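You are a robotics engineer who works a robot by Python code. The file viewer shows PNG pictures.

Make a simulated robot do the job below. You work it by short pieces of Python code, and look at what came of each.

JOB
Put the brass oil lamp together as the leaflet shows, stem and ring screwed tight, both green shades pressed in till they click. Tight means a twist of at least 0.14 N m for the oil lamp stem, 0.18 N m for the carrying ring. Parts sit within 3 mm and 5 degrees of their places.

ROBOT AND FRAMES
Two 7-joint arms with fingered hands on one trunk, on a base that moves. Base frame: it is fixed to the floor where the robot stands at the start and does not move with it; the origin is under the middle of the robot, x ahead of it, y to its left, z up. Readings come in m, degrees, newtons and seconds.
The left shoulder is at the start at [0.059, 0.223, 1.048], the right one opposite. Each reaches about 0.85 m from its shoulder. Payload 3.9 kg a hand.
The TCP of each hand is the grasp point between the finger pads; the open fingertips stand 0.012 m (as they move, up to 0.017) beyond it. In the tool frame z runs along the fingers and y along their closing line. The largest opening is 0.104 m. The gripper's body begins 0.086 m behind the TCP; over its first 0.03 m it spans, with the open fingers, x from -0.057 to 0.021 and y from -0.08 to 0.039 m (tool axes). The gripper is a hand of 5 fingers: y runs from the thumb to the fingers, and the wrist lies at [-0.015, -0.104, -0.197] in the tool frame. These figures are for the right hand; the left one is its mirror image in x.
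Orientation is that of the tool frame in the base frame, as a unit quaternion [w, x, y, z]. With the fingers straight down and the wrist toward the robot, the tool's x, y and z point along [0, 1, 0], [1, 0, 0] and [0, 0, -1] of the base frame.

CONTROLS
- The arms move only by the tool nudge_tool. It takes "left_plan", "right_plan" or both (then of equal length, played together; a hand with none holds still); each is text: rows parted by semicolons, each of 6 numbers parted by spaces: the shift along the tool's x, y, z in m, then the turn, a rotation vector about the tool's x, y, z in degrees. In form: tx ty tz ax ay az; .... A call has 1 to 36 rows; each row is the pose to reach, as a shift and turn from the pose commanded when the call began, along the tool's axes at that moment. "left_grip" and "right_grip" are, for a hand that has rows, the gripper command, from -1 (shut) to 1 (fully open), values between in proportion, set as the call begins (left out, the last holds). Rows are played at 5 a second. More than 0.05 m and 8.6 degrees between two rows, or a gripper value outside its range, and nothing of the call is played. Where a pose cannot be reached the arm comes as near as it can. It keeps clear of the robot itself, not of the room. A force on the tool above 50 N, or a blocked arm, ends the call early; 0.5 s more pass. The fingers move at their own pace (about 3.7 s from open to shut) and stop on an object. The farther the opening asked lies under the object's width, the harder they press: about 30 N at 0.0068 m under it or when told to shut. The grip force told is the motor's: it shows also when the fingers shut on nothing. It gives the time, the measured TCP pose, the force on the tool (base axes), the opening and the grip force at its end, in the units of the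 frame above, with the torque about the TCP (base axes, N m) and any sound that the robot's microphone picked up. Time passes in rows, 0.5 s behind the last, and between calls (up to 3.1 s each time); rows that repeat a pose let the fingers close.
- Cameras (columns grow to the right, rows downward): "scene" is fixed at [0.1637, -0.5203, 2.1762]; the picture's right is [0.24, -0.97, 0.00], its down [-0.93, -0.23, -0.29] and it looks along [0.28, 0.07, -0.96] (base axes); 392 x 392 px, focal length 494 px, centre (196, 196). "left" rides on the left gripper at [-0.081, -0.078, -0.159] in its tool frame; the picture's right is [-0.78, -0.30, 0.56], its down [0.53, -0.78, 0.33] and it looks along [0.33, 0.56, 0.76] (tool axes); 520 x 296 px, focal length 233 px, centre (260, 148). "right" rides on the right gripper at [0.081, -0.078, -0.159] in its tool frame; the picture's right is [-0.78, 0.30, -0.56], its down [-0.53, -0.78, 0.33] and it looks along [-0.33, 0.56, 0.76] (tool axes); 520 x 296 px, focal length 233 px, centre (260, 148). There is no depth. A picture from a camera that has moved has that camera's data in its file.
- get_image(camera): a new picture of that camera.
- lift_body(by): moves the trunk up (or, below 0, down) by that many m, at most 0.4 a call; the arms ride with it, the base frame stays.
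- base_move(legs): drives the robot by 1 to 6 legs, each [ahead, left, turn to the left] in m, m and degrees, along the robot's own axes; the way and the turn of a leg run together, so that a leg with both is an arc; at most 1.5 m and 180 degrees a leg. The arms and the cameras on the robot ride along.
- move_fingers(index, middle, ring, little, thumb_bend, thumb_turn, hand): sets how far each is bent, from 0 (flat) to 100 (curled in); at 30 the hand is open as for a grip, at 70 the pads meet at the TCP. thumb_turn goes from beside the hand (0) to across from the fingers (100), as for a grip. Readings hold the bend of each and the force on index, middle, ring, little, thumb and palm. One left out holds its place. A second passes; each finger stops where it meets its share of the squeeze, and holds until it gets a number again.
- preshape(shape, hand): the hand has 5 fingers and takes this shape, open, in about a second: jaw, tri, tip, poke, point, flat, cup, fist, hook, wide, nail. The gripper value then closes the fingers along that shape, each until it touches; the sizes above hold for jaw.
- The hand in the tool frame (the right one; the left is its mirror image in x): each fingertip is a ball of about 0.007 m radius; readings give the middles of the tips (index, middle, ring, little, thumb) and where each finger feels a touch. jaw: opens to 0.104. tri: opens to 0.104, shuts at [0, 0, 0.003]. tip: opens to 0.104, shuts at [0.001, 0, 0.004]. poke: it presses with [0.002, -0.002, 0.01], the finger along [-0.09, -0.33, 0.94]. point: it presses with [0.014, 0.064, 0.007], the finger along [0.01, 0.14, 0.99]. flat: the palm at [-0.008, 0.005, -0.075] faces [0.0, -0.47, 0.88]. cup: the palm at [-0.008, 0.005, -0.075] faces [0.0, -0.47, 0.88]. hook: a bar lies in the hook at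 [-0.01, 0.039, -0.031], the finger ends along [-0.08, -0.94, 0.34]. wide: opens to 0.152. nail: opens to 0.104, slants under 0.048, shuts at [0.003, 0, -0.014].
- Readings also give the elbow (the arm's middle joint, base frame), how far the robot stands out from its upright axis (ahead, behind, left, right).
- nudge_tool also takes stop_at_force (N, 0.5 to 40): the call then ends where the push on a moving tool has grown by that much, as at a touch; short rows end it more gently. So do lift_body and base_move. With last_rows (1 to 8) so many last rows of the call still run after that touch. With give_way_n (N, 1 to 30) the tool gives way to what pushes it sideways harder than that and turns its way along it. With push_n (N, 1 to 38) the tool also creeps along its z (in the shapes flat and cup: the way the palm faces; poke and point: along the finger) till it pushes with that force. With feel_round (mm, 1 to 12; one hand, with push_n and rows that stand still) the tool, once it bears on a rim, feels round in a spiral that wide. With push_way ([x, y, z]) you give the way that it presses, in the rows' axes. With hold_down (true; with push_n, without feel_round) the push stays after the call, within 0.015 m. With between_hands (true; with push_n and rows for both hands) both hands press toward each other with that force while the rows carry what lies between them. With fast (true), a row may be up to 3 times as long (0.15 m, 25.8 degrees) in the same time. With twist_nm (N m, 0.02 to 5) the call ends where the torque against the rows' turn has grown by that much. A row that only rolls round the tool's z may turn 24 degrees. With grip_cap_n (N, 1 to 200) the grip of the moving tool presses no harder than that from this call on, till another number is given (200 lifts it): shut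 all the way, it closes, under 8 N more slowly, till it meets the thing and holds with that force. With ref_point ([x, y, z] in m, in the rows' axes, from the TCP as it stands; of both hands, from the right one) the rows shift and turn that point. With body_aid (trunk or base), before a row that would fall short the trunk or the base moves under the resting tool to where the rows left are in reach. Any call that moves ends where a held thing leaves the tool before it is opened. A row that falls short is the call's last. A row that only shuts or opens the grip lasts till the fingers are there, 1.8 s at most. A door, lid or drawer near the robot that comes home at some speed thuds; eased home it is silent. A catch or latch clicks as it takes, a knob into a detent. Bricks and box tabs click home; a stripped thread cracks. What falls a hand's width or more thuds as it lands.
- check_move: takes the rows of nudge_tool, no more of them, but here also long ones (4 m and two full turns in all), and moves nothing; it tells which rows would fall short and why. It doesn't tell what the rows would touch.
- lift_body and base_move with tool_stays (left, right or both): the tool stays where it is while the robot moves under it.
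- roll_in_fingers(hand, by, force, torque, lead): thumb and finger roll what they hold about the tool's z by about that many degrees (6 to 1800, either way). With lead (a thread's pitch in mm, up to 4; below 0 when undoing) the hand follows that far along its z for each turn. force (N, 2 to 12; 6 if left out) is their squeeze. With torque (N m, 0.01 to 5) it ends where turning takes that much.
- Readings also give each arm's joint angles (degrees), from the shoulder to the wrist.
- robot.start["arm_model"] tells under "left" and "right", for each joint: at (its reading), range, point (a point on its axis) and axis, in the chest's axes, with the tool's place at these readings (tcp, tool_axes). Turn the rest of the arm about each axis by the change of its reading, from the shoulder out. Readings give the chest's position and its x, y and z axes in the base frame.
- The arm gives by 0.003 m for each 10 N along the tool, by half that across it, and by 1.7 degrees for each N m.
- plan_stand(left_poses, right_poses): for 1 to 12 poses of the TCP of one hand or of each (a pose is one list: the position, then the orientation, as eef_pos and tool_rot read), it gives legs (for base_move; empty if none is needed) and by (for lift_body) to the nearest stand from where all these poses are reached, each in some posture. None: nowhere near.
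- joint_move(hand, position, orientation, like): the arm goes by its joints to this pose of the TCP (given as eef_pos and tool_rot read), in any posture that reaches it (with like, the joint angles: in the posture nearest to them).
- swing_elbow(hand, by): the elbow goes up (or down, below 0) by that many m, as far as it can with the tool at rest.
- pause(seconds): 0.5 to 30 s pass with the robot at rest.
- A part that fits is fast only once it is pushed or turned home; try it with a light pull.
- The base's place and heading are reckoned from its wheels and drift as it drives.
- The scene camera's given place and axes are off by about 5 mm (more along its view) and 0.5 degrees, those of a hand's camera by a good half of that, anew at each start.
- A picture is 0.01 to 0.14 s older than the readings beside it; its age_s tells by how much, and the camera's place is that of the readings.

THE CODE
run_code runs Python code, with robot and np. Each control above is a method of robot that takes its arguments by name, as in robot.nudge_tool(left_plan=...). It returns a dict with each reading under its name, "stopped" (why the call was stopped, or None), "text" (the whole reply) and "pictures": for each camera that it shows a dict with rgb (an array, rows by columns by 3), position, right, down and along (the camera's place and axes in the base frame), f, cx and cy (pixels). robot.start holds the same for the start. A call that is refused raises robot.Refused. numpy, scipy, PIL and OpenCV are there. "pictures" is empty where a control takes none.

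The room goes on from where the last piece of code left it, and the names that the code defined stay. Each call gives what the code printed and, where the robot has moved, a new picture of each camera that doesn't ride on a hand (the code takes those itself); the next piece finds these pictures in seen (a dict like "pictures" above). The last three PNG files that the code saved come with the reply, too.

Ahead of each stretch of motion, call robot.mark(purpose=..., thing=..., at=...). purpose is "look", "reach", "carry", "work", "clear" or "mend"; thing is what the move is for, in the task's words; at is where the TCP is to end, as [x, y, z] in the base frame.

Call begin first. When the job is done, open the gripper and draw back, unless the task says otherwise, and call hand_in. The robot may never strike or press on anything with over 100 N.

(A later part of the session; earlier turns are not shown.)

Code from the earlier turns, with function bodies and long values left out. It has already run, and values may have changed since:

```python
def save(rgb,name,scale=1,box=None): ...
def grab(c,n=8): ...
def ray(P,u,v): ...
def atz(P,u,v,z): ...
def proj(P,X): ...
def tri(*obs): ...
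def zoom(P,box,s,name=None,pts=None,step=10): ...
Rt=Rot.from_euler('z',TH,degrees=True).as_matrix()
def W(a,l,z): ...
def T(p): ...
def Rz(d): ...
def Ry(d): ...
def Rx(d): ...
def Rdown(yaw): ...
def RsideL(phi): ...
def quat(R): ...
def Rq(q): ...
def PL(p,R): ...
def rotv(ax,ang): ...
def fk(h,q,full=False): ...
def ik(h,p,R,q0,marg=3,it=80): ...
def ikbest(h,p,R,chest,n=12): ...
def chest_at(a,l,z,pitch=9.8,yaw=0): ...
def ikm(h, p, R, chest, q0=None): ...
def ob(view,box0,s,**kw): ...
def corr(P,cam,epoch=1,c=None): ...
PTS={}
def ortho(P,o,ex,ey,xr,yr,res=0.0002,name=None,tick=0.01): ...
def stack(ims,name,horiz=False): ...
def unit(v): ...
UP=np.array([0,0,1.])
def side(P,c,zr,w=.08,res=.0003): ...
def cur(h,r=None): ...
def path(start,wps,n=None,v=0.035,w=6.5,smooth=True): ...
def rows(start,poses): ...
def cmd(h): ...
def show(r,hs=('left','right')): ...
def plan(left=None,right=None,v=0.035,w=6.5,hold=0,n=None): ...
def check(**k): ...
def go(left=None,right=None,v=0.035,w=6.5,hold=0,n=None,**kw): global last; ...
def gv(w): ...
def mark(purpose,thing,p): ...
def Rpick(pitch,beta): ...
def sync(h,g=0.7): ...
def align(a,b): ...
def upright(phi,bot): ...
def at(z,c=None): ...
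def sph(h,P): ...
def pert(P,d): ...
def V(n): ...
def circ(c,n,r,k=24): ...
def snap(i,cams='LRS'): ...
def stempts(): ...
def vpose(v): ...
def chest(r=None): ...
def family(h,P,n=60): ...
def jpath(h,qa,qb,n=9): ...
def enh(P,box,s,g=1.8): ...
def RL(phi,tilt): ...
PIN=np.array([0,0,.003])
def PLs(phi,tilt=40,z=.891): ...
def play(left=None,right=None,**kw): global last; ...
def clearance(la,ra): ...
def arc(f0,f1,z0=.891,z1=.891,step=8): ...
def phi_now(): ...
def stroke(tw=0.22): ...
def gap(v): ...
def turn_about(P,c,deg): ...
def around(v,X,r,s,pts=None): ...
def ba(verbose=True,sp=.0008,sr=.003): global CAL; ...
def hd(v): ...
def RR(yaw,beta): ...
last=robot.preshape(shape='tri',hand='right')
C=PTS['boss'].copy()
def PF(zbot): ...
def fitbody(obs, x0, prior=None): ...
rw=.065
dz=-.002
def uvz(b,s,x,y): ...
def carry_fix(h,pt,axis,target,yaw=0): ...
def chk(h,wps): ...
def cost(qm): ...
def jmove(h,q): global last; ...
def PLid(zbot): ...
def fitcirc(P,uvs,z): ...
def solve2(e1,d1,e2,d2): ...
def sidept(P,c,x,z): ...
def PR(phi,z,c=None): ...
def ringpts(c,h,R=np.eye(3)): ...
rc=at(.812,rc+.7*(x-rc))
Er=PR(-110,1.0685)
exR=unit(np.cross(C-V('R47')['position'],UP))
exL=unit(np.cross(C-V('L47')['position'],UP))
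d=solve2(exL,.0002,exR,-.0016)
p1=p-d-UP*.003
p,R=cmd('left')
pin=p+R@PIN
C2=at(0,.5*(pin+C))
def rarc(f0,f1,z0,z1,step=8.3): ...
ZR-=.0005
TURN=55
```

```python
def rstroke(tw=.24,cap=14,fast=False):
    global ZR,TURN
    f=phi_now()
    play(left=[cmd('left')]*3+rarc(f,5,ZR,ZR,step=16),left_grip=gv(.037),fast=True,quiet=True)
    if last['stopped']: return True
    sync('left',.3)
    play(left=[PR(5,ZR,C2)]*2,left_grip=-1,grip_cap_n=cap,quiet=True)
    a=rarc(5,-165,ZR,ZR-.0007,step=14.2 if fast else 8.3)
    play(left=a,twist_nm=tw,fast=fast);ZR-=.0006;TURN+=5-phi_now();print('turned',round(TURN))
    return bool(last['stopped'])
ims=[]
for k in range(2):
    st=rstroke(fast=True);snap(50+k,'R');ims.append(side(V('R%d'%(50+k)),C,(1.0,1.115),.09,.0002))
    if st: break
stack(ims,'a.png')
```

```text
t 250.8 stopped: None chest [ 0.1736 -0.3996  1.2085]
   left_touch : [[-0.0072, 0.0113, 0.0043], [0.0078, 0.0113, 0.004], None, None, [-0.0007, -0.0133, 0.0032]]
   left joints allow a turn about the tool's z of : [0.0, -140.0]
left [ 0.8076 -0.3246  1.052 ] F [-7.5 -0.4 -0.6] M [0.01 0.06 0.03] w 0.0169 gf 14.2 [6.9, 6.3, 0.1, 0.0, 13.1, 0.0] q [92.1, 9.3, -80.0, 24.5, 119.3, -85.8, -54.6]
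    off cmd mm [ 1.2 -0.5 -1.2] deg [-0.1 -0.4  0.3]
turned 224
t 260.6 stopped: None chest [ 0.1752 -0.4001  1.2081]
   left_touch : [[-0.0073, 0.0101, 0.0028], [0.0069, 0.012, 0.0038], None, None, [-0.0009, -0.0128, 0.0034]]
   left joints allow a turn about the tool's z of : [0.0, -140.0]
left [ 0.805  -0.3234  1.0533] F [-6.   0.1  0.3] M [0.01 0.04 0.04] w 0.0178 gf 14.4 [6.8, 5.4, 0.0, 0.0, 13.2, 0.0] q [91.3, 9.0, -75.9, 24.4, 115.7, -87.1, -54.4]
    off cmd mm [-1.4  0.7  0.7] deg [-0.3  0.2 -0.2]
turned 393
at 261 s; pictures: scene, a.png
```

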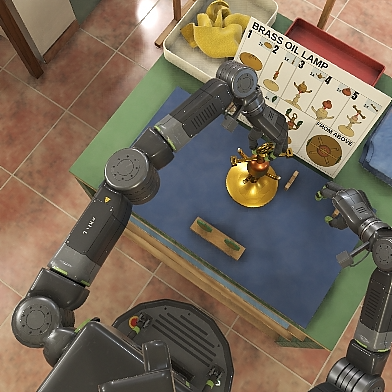

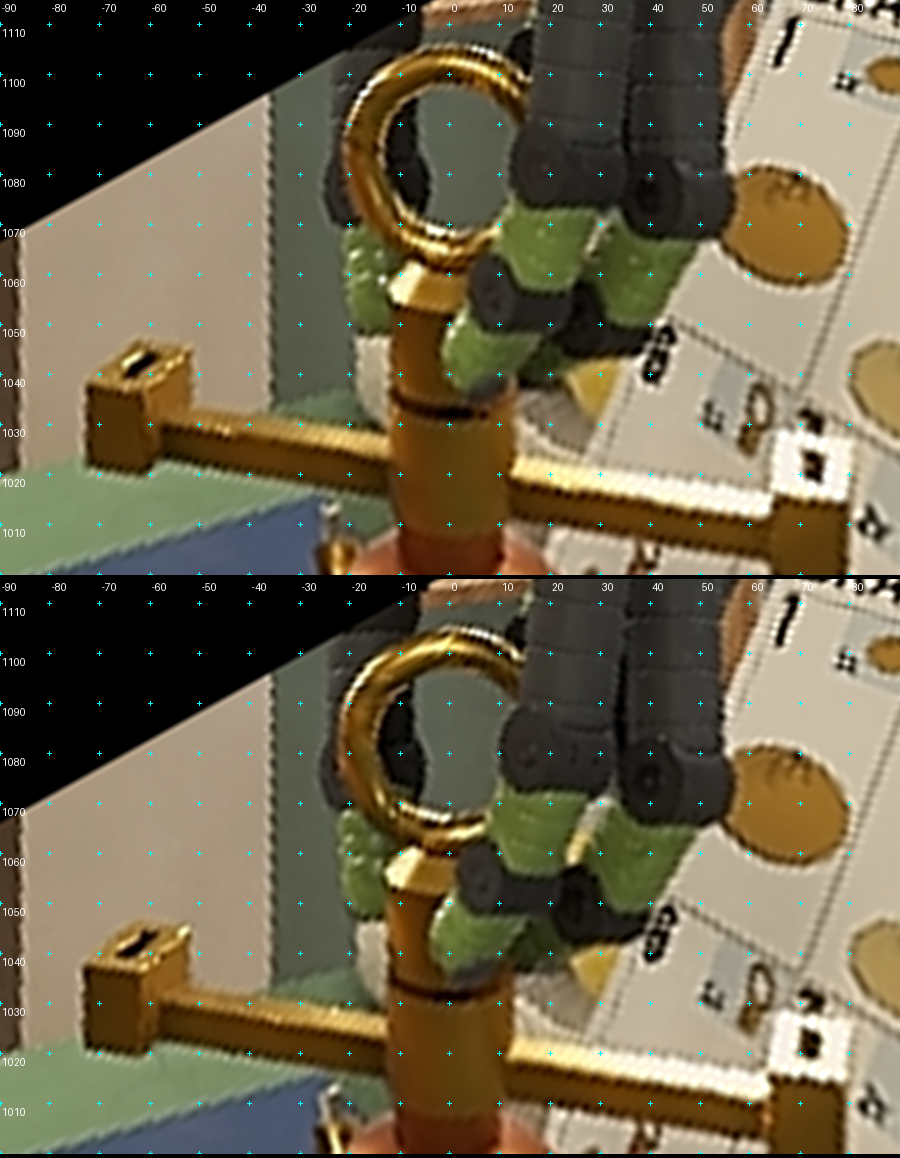

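```python
C2=C2+W(-.0007,0,0)
ims=[]
for k in range(2):
    st=rstroke(cap=16);snap(52+k,'R');ims.append(side(V('R%d'%(52+k)),C,(1.0,1.115),.09,.0002))
    if st: break
stack(ims,'a.png')
```

```text
t 271.9 stopped: None chest [ 0.1753 -0.3993  1.2125]
   left_touch : [[-0.0072, 0.01, 0.0034], [0.006, 0.0109, 0.0043], None, None, [-0.0003, -0.0128, 0.0033]]
   left joints allow a turn about the tool's z of : [0.0, -140.0]
left [ 0.8063 -0.3253  1.0513] F [-0.2  0.7  0. ] M [0.05 0.01 0.01] w 0.0172 gf 11.3 [6.4, 4.7, 0.0, 0.1, 12.2, 0.0] q [90.4, 9.2, -73.7, 25.2, 113.1, -86.8, -53.6]
    off cmd mm [ 0.5 -1.2 -0.7] deg [-0.   0.   0.1]
turned 563
t 282.4 stopped: None chest [ 0.1755 -0.3994  1.2077]
   left_touch : [[-0.0059, 0.0119, 0.0033], [0.0061, 0.0121, 0.005], None, None, [0.0006, -0.0124, 0.0035]]
   left joints allow a turn about the tool's z of : [0.0, -140.0]
left [ 0.8057 -0.3225  1.0509] F [-0.6  2.5  0.7] M [0.04 0.   0.06] w 0.0187 gf 16.0 [5.2, 8.4, 0.0, 0.0, 15.2, 0.1] q [91.4, 9.2, -76.7, 24.7, 116.3, -86.8, -54.0]
    off cmd mm [ 0.   1.6 -0.5] deg [-0.   0.4  0. ]
turned 733
at 282 s; pictures: scene, a.png
```

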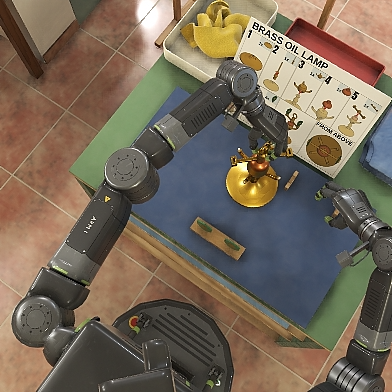

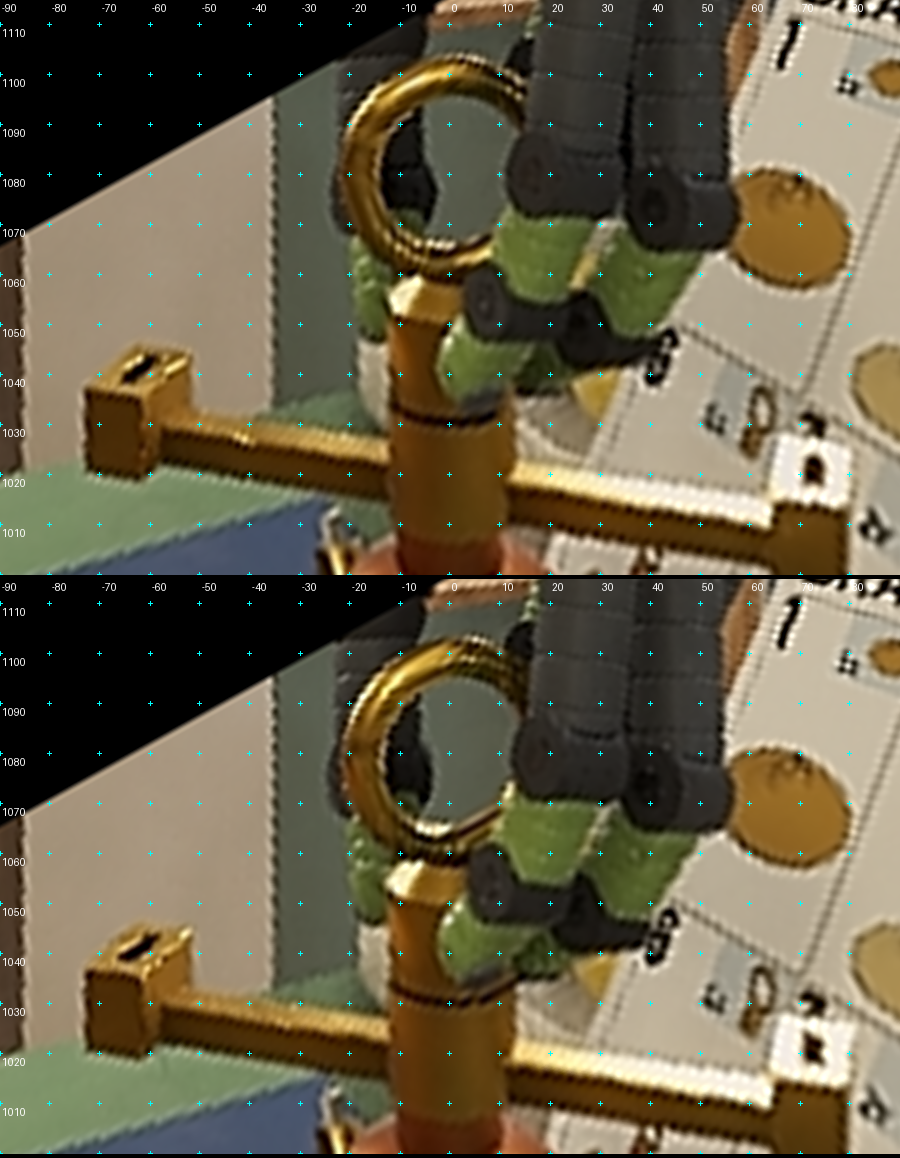

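```python
ims=[]
for k in range(2):
    ZR=max(ZR,1.049)
    st=rstroke(cap=20,tw=.2);snap(54+k,'R');ims.append(side(V('R%d'%(54+k)),C,(1.0,1.115),.09,.0002))
    if st or last['left_torque'][2]>.1: break
stack(ims,'a.png')
```

```text
t 292.4 stopped: None chest [ 0.1752 -0.3999  1.2095]
   left_touch : [[-0.0067, 0.0118, 0.0033], [0.0063, 0.0114, 0.0048], None, None, [0.0006, -0.0116, 0.0034]]
   left joints allow a turn about the tool's z of : [0.0, -140.0]
left [ 0.8056 -0.3222  1.0519] F [-0.3  4.6  0.9] M [ 0.   -0.01  0.01] w 0.0172 gf 20.1 [7.8, 7.8, 0.0, 0.0, 19.7, 0.0] q [90.8, 9.7, -75.0, 25.9, 114.4, -86.5, -53.5]
    off cmd mm [-0.1  1.9  0.7] deg [ 0.  -0.1  0. ]
turned 903
t 302.3 stopped: None chest [ 0.1758 -0.3999  1.2079]
   left_touch : [[-0.0058, 0.0112, 0.0022], [0.007, 0.0111, 0.0063], None, None, [0.0002, -0.0136, 0.0018]]
   left joints allow a turn about the tool's z of : [0.0, -140.0]
left [ 0.8066 -0.3233  1.0524] F [-1.7  0.3 -0.4] M [-0.03 -0.01 -0.02] w 0.0181 gf 14.0 [7.4, 7.0, 0.0, 0.0, 15.6, 0.0] q [91.2, 9.2, -75.8, 24.9, 115.4, -86.7, -53.9]
    off cmd mm [0.9 0.7 1.2] deg [-0.2  0.1  0.2]
turned 1072
at 302 s; pictures: scene, a.png
```

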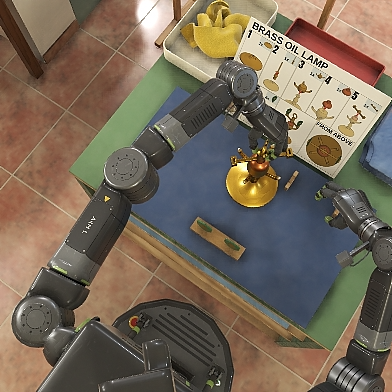

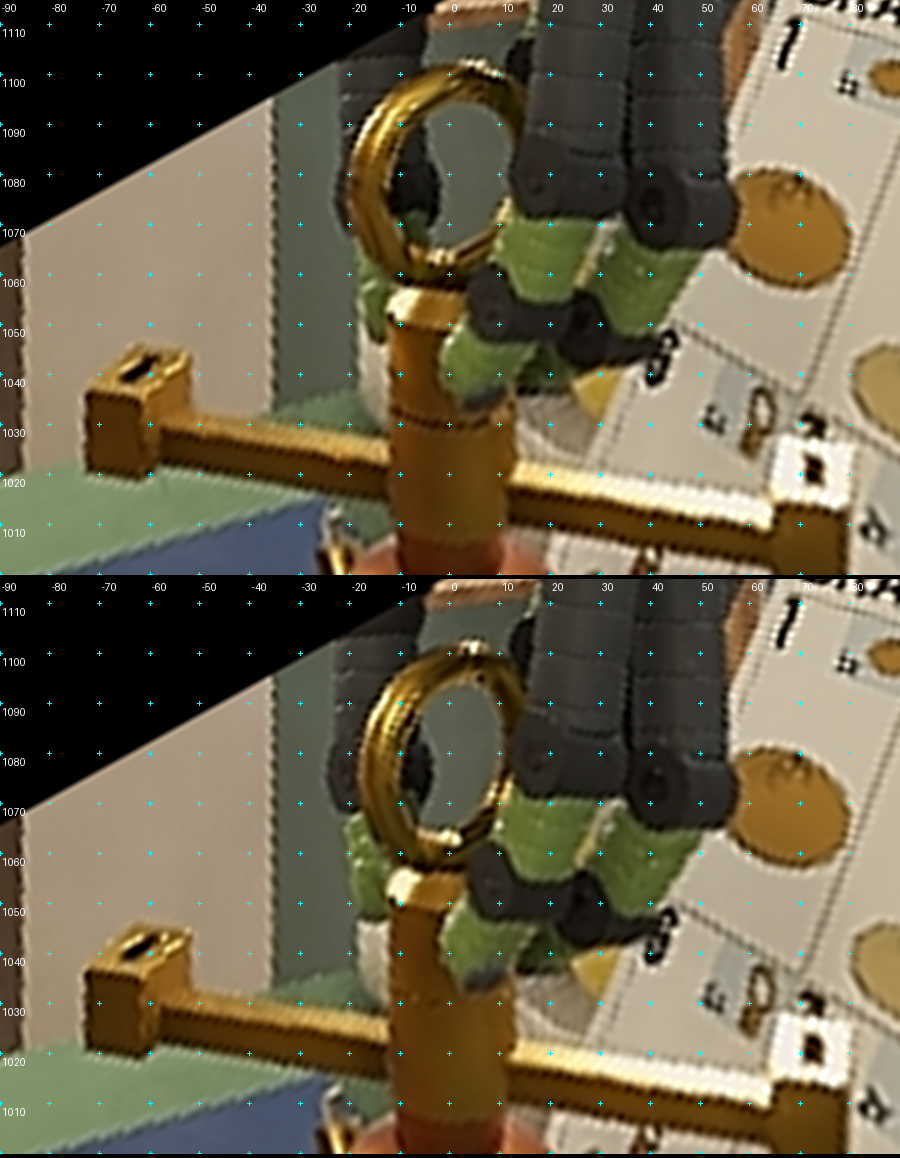

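```python
ZR=1.0475;f=phi_now()
play(left=[cmd('left')]*3+rarc(f,-40,1.0485,ZR,step=16),left_grip=gv(.037),fast=True,quiet=True);sync('left',.3)
play(left=[PR(-40,ZR,C2)]*5,left_grip=-1,grip_cap_n=22)
play(left=rarc(-40,-130,ZR,ZR-.0002,step=3.5),twist_nm=.22);print(phi_now())
snap(56)
side(V('R56'),C,(.94,1.115),.09,.0002).save('a.png')
around('L56',at(1.02),100,5).save('b.png')
```

```text
t 307.6 stopped: None chest [ 0.1766 -0.3994  1.2079]
   left_mean force : [0.58, 0.17, 0.54]
   left_touch : [[-0.0082, 0.0112, 0.0039], [0.0072, 0.0123, 0.0051], None, None, [-0.0008, -0.0118, 0.0032]]
   right_mean force : [0.0, 0.16, -0.09]
   left joints allow a turn about the tool's z of : [80.0, -70.0]
left [ 0.8037 -0.3231  1.0499] F [0.2 1.2 0.5] M [ 0.04 -0.02  0.05] w 0.0164 gf 22.1 [10.0, 8.2, 0.0, 0.1, 19.4, 0.0] q [104.3, 15.8, -104.2, 79.8, 65.3, -86.2, 120.5]
    off cmd mm [-0.8  0.7 -0.5] deg [-0.1  0.1 -0.3]
t 314.3 stopped: None chest [ 0.1761 -0.3989  1.2117]
   left_touch : [[-0.0081, 0.0108, 0.0043], [0.0066, 0.0111, 0.0079], None, None, [-0.0021, -0.0126, 0.0022]]
   left joints allow a turn about the tool's z of : [40.0, -120.0]
left [ 0.8063 -0.3237  1.0489] F [ 2.5  2.2 -0.3] M [ 0.1  -0.08  0.21] w 0.0151 gf 21.8 [11.7, 14.0, 0.1, 0.1, 21.7, 0.0] q [92.3, 28.7, -86.8, 66.5, 103.6, -56.9, -0.6]
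    off cmd mm [ 0.8  0.  -1.3] deg [-0.  -0.1  0.5]
-129.0835346781373
L56 (171, 102);
at 314 s; pictures: scene, a.png, b.png
```

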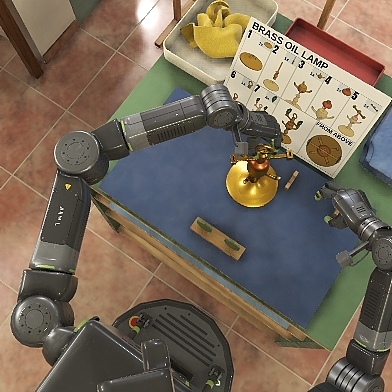

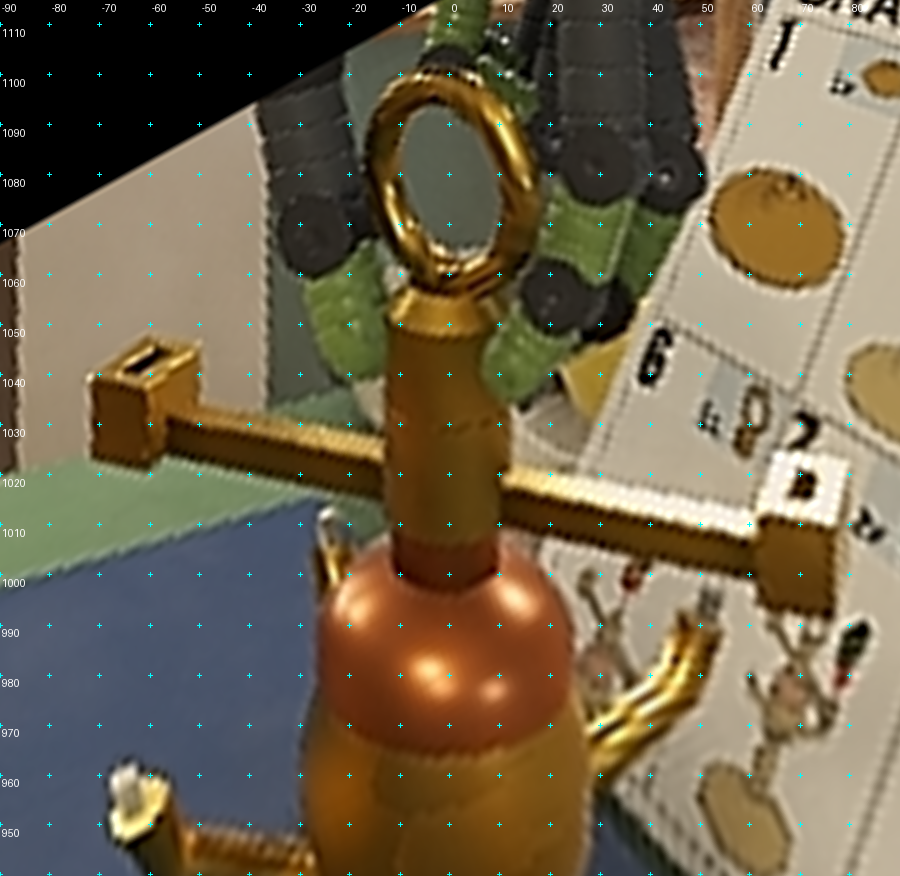

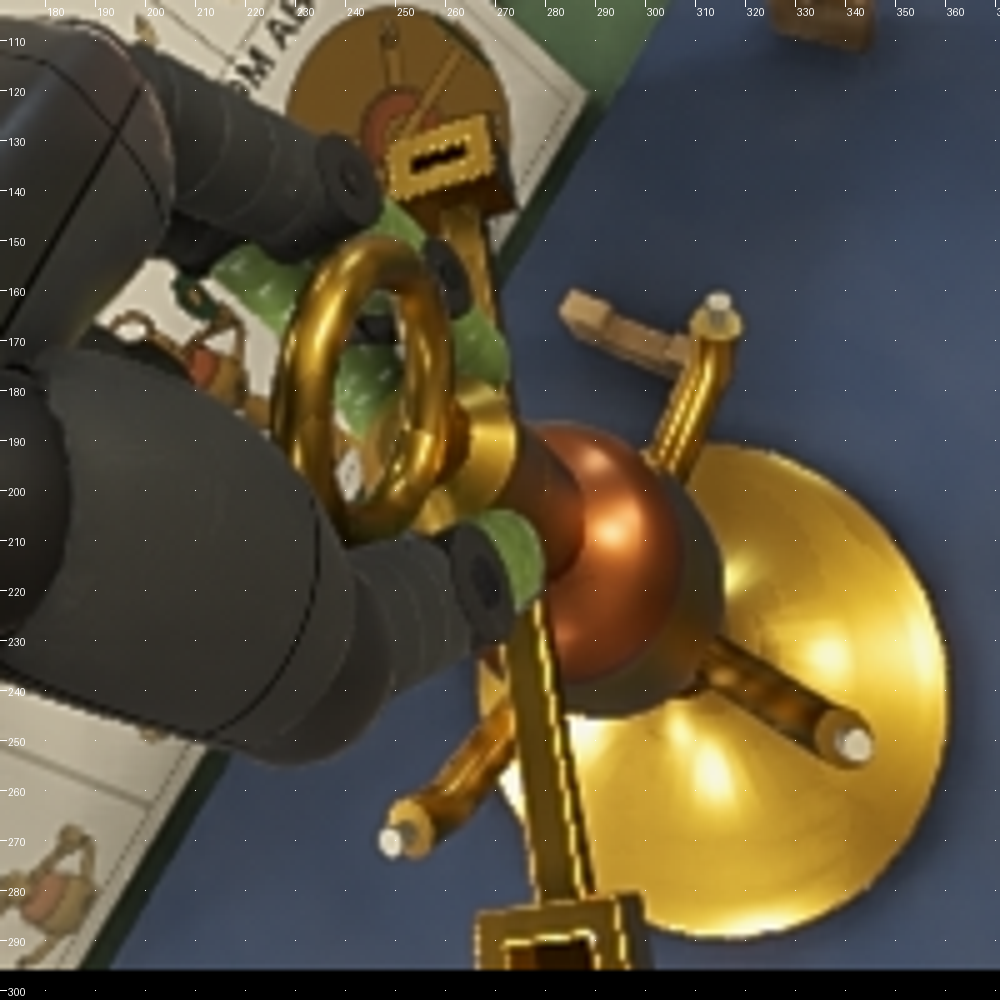

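```python
P=V('L56');b=(171,102)
fp,fR=fitbody([(P,(0,-rw,dz),uvz(b,5,718,300)),(P,(-rw,0,dz),uvz(b,5,857,745)),(P,(0,rw,dz),uvz(b,5,389,841))],(at(.9815),-4),prior=.003)
sb=atz(P,*uvz(b,5,439,158),1.031);sa=atz(P,*uvz(b,5,548,940),1.031);print(hd(sa-sb),np.linalg.norm(sa-sb),hd(fp-sb))
stack([zoom(V(v),(120,20,280,205),5) for v in ('R55','R56')],'a.png',True)
stack([around(v,at(1.0),40,9) for v in ('S44','S56')],'b.png',True)
```

```text
fit [ 0.8048 -0.3245  0.9832] heading -3.94 tilt [-0. -0.] res px 0.02
129.10413826920652 0.1384302053959001 129.1448763900611
S44 (220, 120); S56 (220, 120);
at 314 s; pictures: a.png, b.png
```

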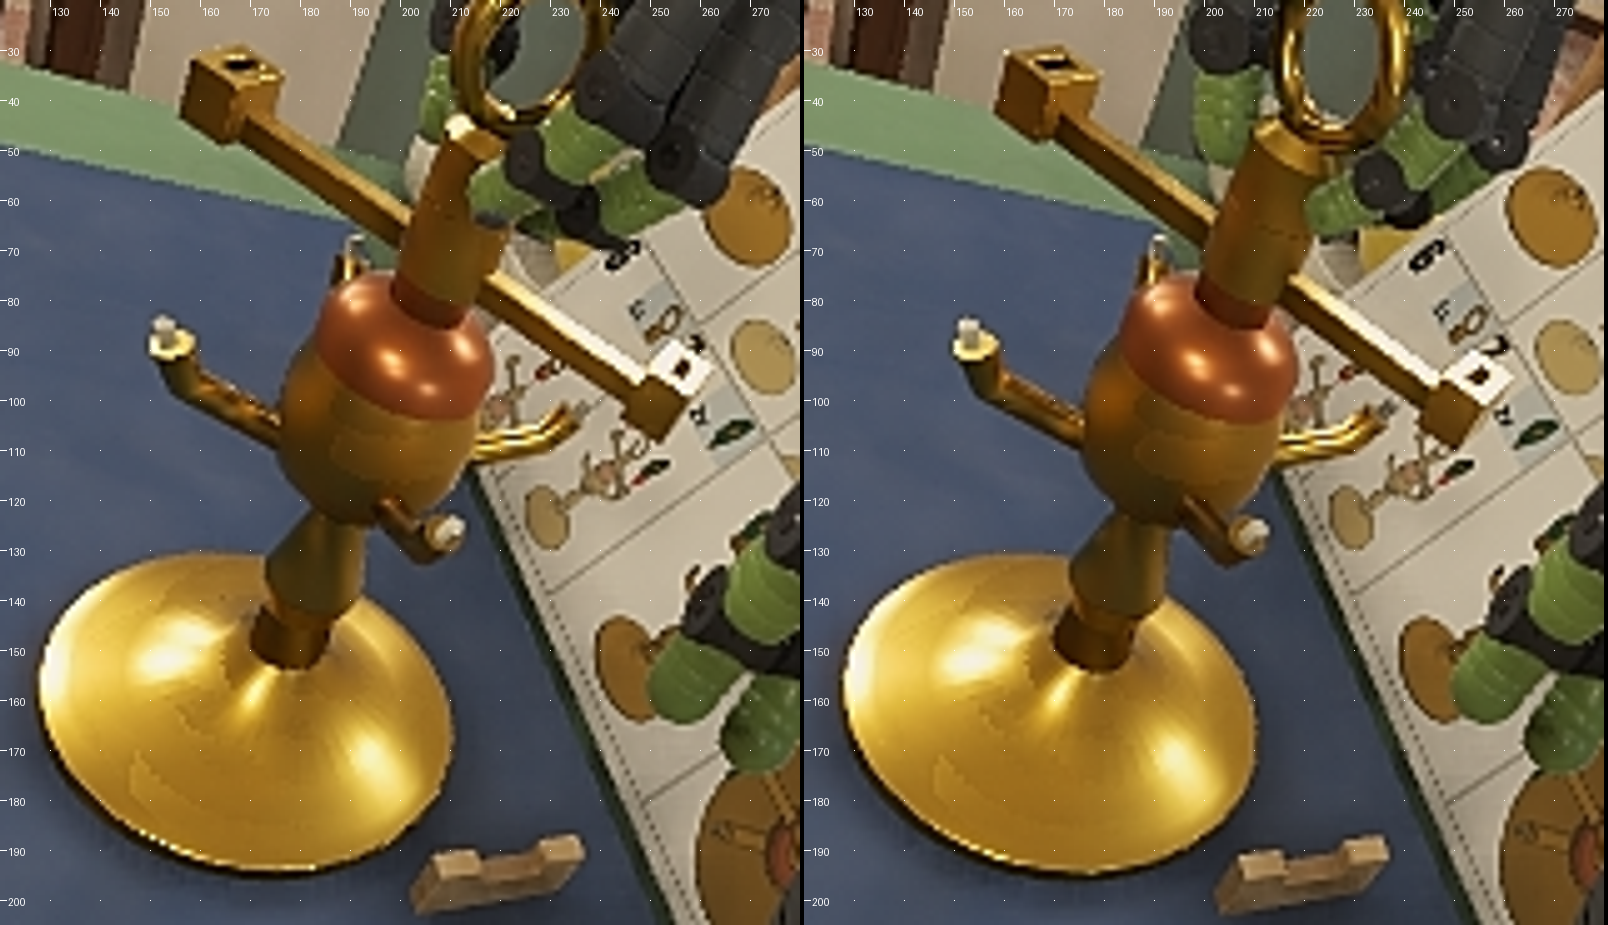

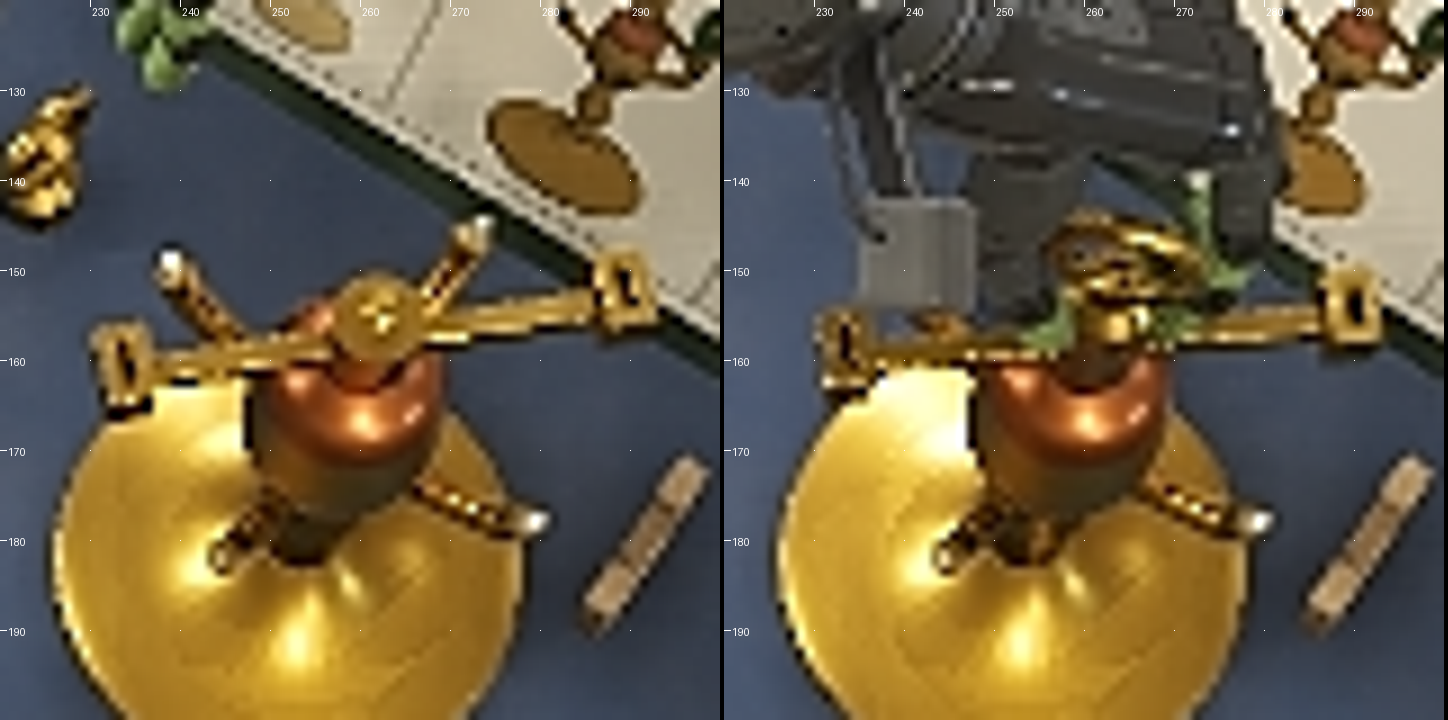

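```python
P=cmd('left');P=(P[0]+W(.0003,.0003,.0003),P[1])
play(left=[P]*2+[turn_about(P,C2,-d) for d in (1,2,3,3,3)],left_grip=-1,grip_cap_n=30,twist_nm=0.15);print(phi_now())
snap(57)
stack([around(v,at(1.02),100,4) for v in ('L56','L57')],'b.png',True)
```

```text
t 316.2 stopped: None chest [ 0.1756 -0.3991  1.2115]
   left_mean force : [-0.48, -0.15, 0.12]
   left_touch : [[-0.006, 0.0112, 0.0041], [0.0067, 0.0113, 0.008], None, None, [0.0007, -0.0139, 0.0033]]
   right_mean force : [-0.05, 0.1, 0.1]
   left joints allow a turn about the tool's z of : [40.0, -120.0]
left [ 0.8068 -0.3231  1.0498] F [ 0.  -0.3 -0.1] M [-0.03 -0.12  0.22] w 0.0146 gf 29.7 [15.1, 16.6, 0.0, 0.1, 28.7, 0.0] q [91.7, 27.7, -85.6, 64.1, 105.4, -58.9, -5.1]
    off cmd mm [ 1.   0.3 -0.7] deg [0.1 0.  0.5]
-132.9754606035066
L56 (171, 102); L57 (170, 103);
at 316 s; pictures: scene, b.png
```

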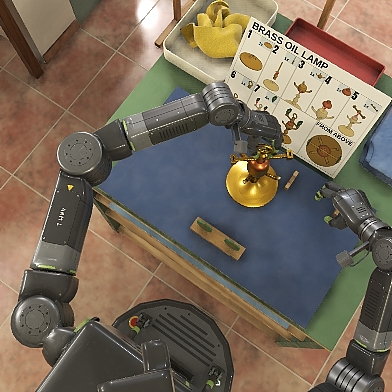

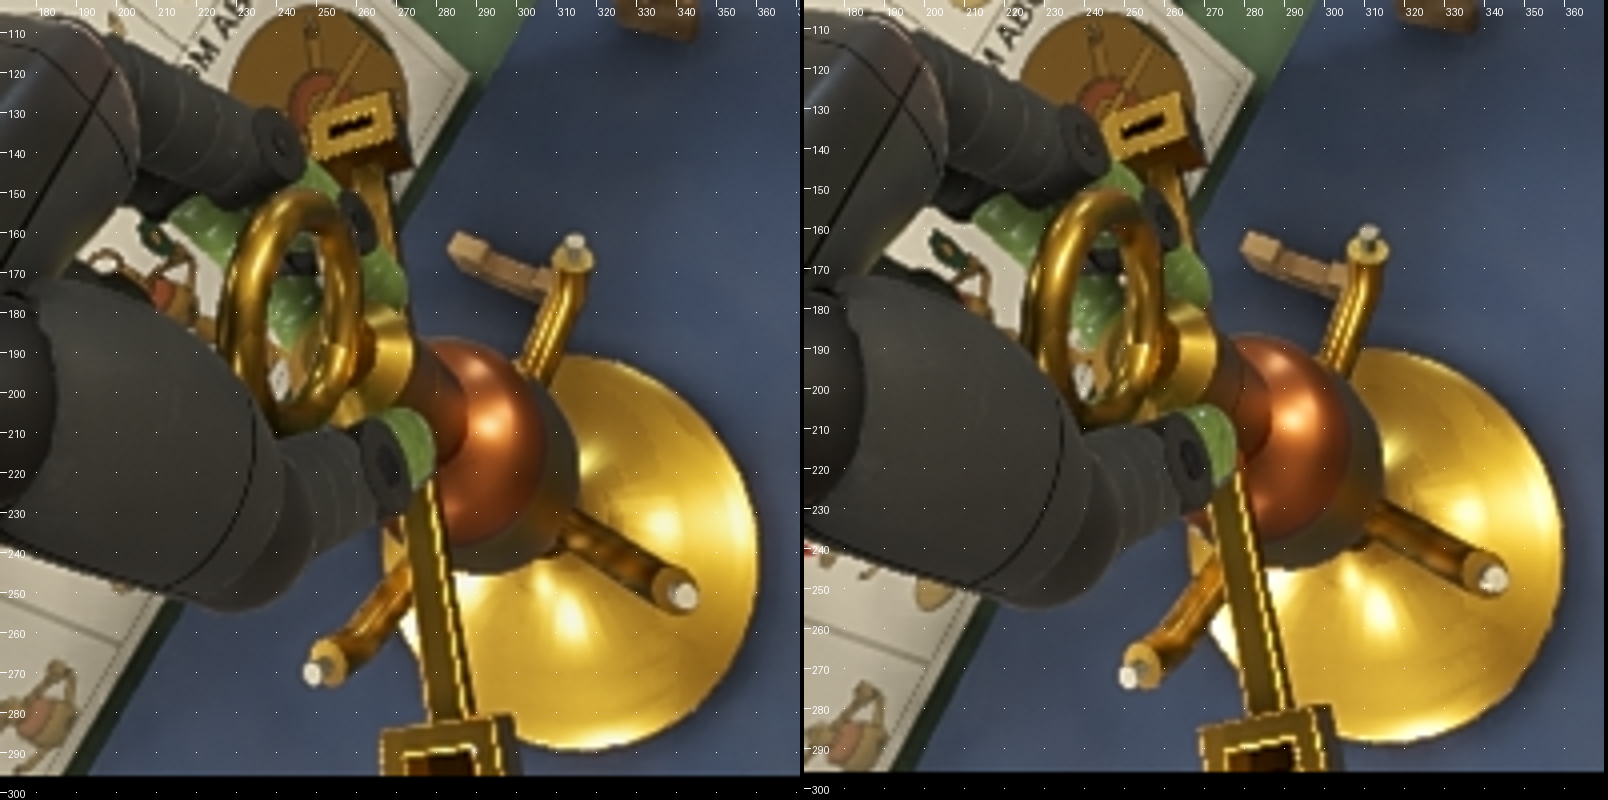

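```python
P=cmd('left')
play(left=[turn_about(P,C2,-d) for d in (2,4,6,8,10,10)],twist_nm=0.11);print(phi_now())
snap(58)
stack([around('L58',at(1.02),100,5),around('S58',at(1.0),40,9)],'b.png',True)
```

```text
t 317.7 stopped: None chest [ 0.1753 -0.399   1.2115]
   left_touch : [[-0.0055, 0.0115, 0.0036], [0.0076, 0.012, 0.0073], None, None, [-0.0001, -0.0126, 0.0024]]
   left joints allow a turn about the tool's z of : [30.0, -120.0]
left [ 0.8071 -0.3232  1.0498] F [-1.8  0.3  0.5] M [-0.04 -0.12  0.29] w 0.0146 gf 29.7 [15.3, 16.4, 0.0, 0.1, 29.1, 0.1] q [90.1, 24.3, -81.7, 56.1, 110.2, -65.5, -20.2]
    off cmd mm [ 1.1  0.4 -0.7] deg [-0.  -0.2  0.6]
-141.72902454611634
L58 (170, 102); S58 (220, 120);
at 318 s; pictures: scene, b.png
```

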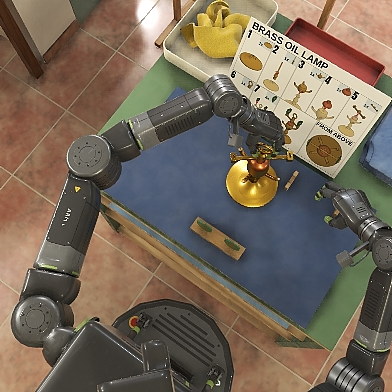

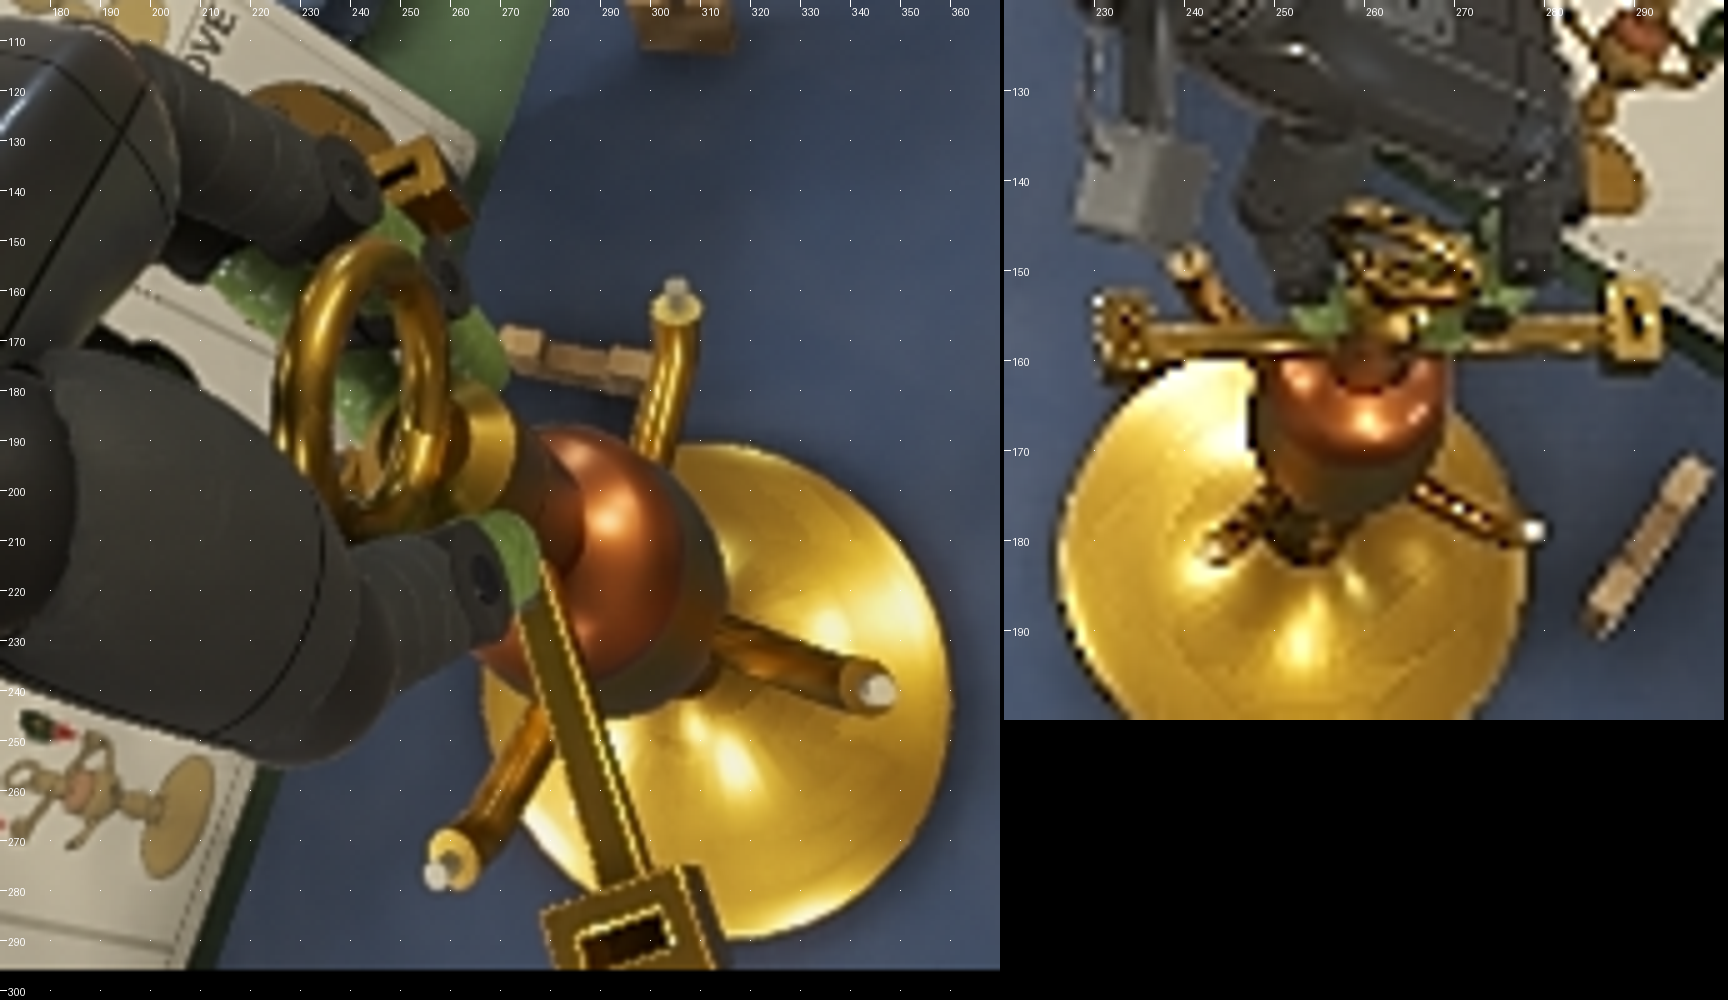

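```python
P=V('L58');b=(170,102)
fp,fR=fitbody([(P,(0,-rw,dz),uvz(b,5,676,286)),(P,(-rw,0,dz),uvz(b,5,880,690)),(P,(0,rw,dz),uvz(b,5,435,876))],(at(.9815),-4),prior=.003)
sb=atz(P,*uvz(b,5,393,178),1.031);sa=atz(P,*uvz(b,5,625,941),1.031);print(hd(sa-sb),np.linalg.norm(sa-sb),hd(fp-sb),hd(sa-fp))
S1=W(.6095,-.287,.86);S2=W(.6095,-.377,.86)
stack([ortho(V('R38'),W(.6075,0,0),W(0,-1,0),UP,(.325,.43),(.80,.90),.00018),ortho(V('R0'),W(.6075,0,0),W(0,-1,0),UP,(.24,.43),(.80,.90),.00018)],'a.png',True)
stack([zoom(V('R44'),(0,95,70,235),6),zoom(V('R6'),(25,38,95,182),6),zoom(V('R38'),(90,0,185,130),6)],'b.png',True)
```

```text
fit [ 0.8047 -0.3237  0.9833] heading -7.02 tilt [0. 0.] res px 0.18
125.44647205811232 0.14104066668862328 125.13347230528838 125.77020026938828
at 318 s; pictures: a.png, b.png
```

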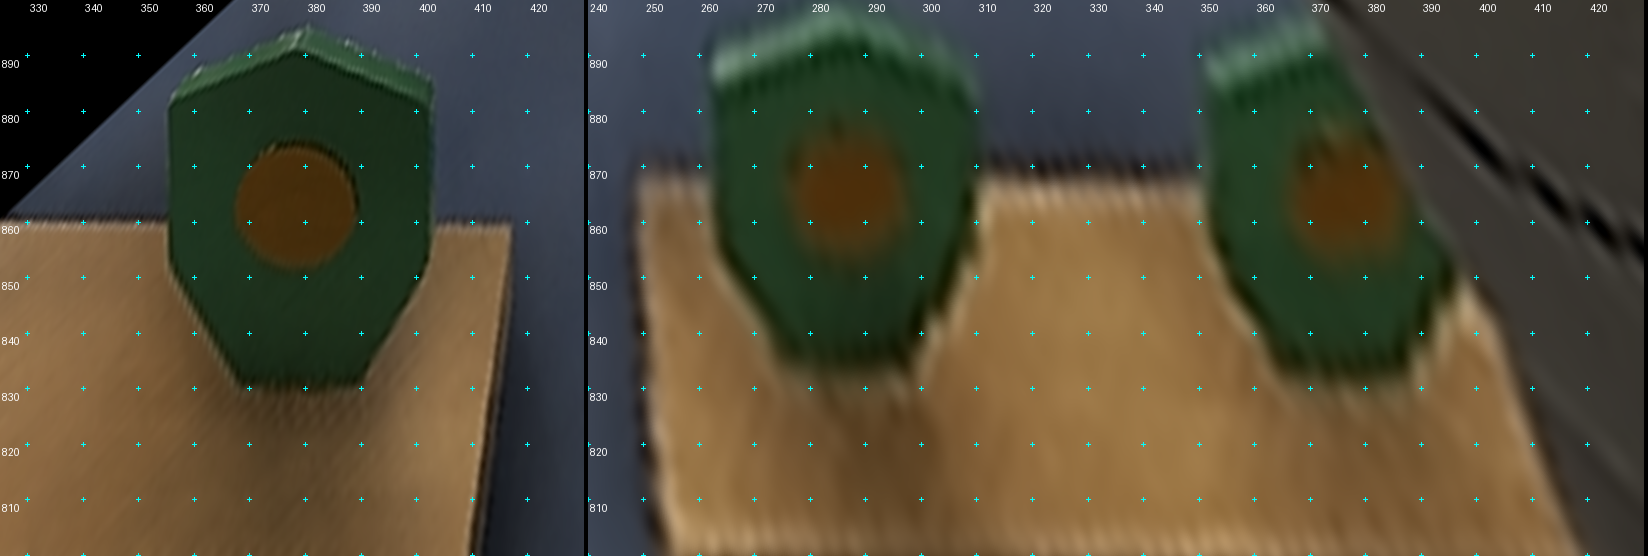

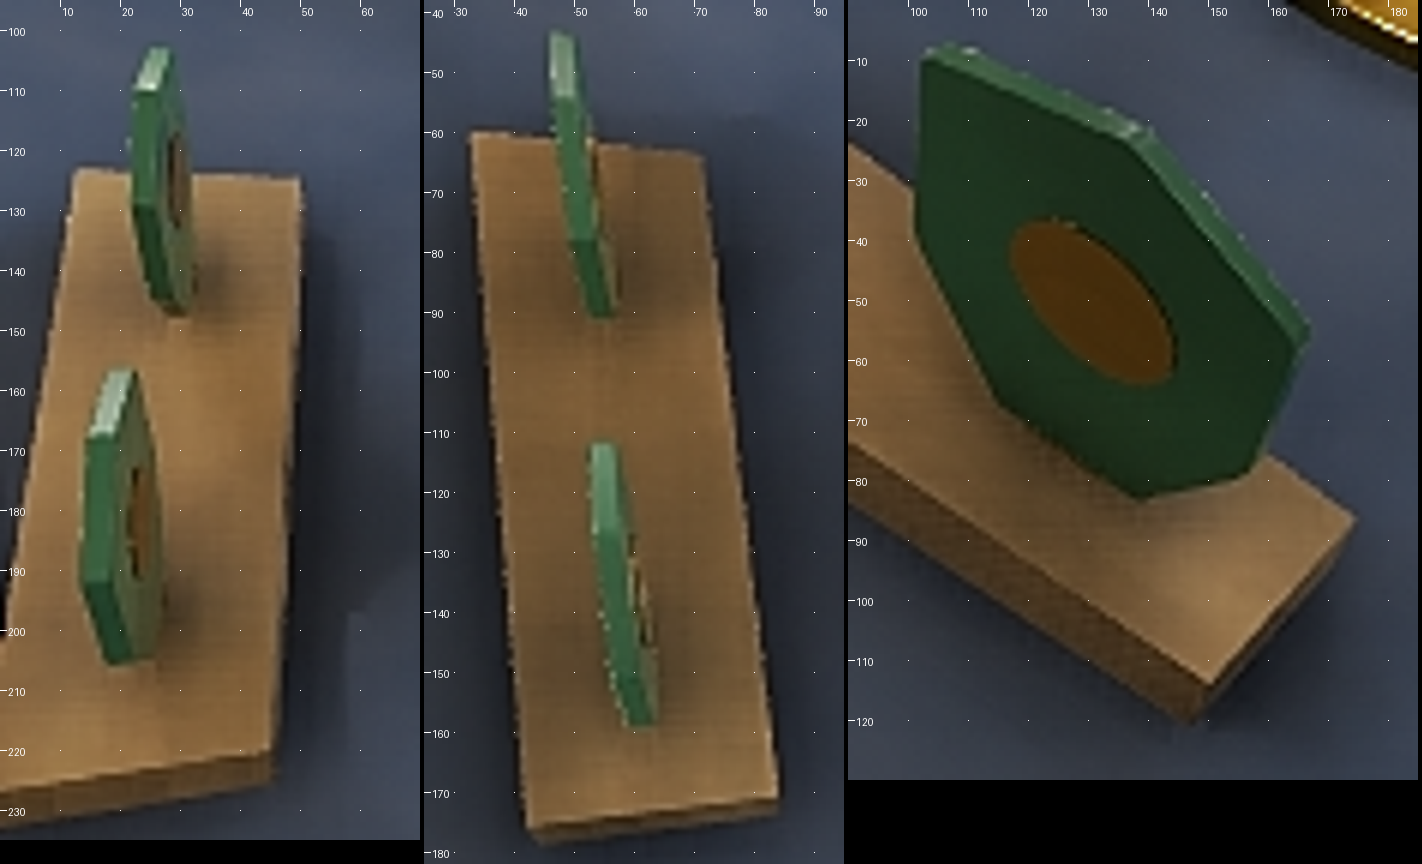

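```python
# apex and near top corner of each shade (middle of the thickness)
ob('R44',(0,95),6,s1a=(147,89),s1b=(142,204),s2a=(100,434),s2b=(95,572),blk1=(301,179),blk2=(74,168),blk3=(272,749))
ob('R6',(25,38),6,s1a=(567-424,96),s1b=(582-424,239),s2a=(608-424,532),s2b=(621-424,672),blk1=(703-424,153),blk2=(470-424,131),blk3=(779-424,796),blk4=(527-424,827))
ob('R38',(90,0),6,s2a=(1138-848,137),s2b=(1303-848,337),blk3=(1357-848,518),blk4=(1210-848,685))
ba(['s1a','s1b','s2a','s2b','blk1','blk2','blk3','blk4','boss'])
print(hd(PTS['s1a']-PTS['s2b']),hd(PTS['blk1']-PTS['blk3']))
S1=at(.863,PTS['s1a']);S2=at(.863,PTS['s2a'])
R0_=Rdown(0);G1=(S1-R0_@PIN,R0_)
p,R=cmd('left')
la=[(p,R)]*7+path((p,R),[(p+UP*.075,R),(W(.70,-.30,1.10),RL(-112,84)),(G1[0]+UP*.11+W(.01,0,0),R0_),(G1[0]+UP*.05,R0_)],v=.033)
print(chk('left',la+[G1]),clearance(la,[cmd('right')]).min())
```

```text
boss [ 0.8052 -0.3244  0.8523] [0.9 0.7 1. ] [('L2', 0.4), ('L6', 0.2), ('R2', 0.5), ('R6', 0.2)]
blk1 [ 0.6314 -0.2529  0.8276] [0.9 0.9 1.4] [('R0', 0.3), ('R44', 0.3), ('R6', 0.2), ('S0', 0.3)]
blk2 [ 0.5906 -0.2513  0.8256] [0.9 1.  1.4] [('R0', 0.3), ('R44', 0.3), ('R6', 0.2), ('S0', 0.5)]
blk3 [ 0.6302 -0.4126  0.8272] [0.8 0.7 1.3] [('R38', 0.3), ('R44', 0.2), ('R6', 0.0), ('S0', 0.4)]
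blk4 [ 0.5902 -0.4123  0.8269] [0.8 0.7 1.5] [('R38', 0.2), ('R6', 0.2), ('S0', 0.4)]
s1a [ 0.6105 -0.2838  0.8857] [1.  2.3 2.9] [('R44', 0.2), ('R6', 0.2)]
s1b [ 0.6103 -0.3102  0.8779] [0.9 2.  2.8] [('R44', 0.1), ('R6', 0.1)]
s2a [ 0.6101 -0.377   0.8895] [0.8 0.7 1.2] [('R38', 0.1), ('R44', 0.2), ('R6', 0.2)]
s2b [ 0.6097 -0.4005  0.8801] [0.8 0.7 1.2] [('R38', 0.5), ('R44', 0.5), ('R6', 0.4)]
cal [ 0.0032 -0.0017  0.0036  0.0002  0.0018 -0.0011 -0.0006  0.0005 -0.0022 -0.0095 -0.0018 -0.001 ] sd [0.8 0.8 1.  1.8 2.  2.1 1.  0.9 0.9 2.  1.9 1.8] cost 50.9
89.61579997638556 89.58022798178214
every row is in reach 0.076
at 318 s; pictures: scene
```

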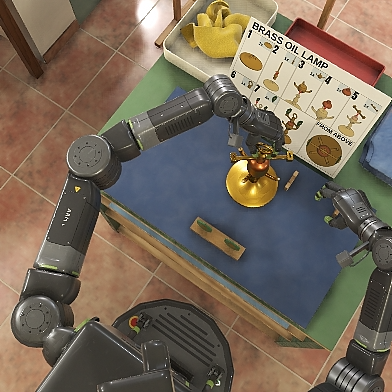

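```python
S1=W(.6107,-.287,.863);R0_=Rdown(-.4);G1=(S1-R0_@PIN,R0_)
p,R=cmd('left')
mark('clear','carrying ring',p+UP*.075)
play(left=[turn_about((p,R),C2,1.0)]*6,left_grip=gv(.056),quiet=True)
p,R=cmd('left')
mark('reach','green shade',G1[0])
play(left=path((p,R),[(p+UP*.075,R),(W(.70,-.30,1.10),RL(-112,84)),(G1[0]+UP*.11+W(.01,0,0),R0_),(G1[0]+UP*.05,R0_)],v=.033));sync('left',.5)
snap(59)
def shadepts(c,h,R=np.eye(3)):
    e=Rt@Rz(h)@np.array([1,0,0.]);return [c+R@(e*x+UP*z) for x,z in [(0,.0265),(.0238,.0172),(-.0238,.0172),(.0238,-.012),(-.0238,-.012),(.011,-.034),(-.011,-.034),(0,0)]]
stack([around('L59',S1,70,5,shadepts(S1,89.6)),zoom(V('R59'),(0,0,280,230),3,pts=shadepts(S1,89.6))],'a.png',True)
```

```text
t 323.0 stopped: None chest [ 0.1763 -0.3978  1.2072]
   left joints allow a turn about the tool's z of : [60.0, -90.0]
left [ 0.6103 -0.2867  0.9171] F [0.3 0.  0.3] M [-0.02 -0.01 -0.01] w 0.0565 gf 0.0 [0.0, 0.0, 0.0, 0.0, 0.0, 0.0] q [93.5, 39.4, -112.3, 126.7, 40.6, -75.0, 99.5]
    off cmd mm [-0.4  0.3  1.1] deg [ 0.1  0.3 -0.2]
L59 (219, 132);
at 323 s; pictures: scene, a.png
```

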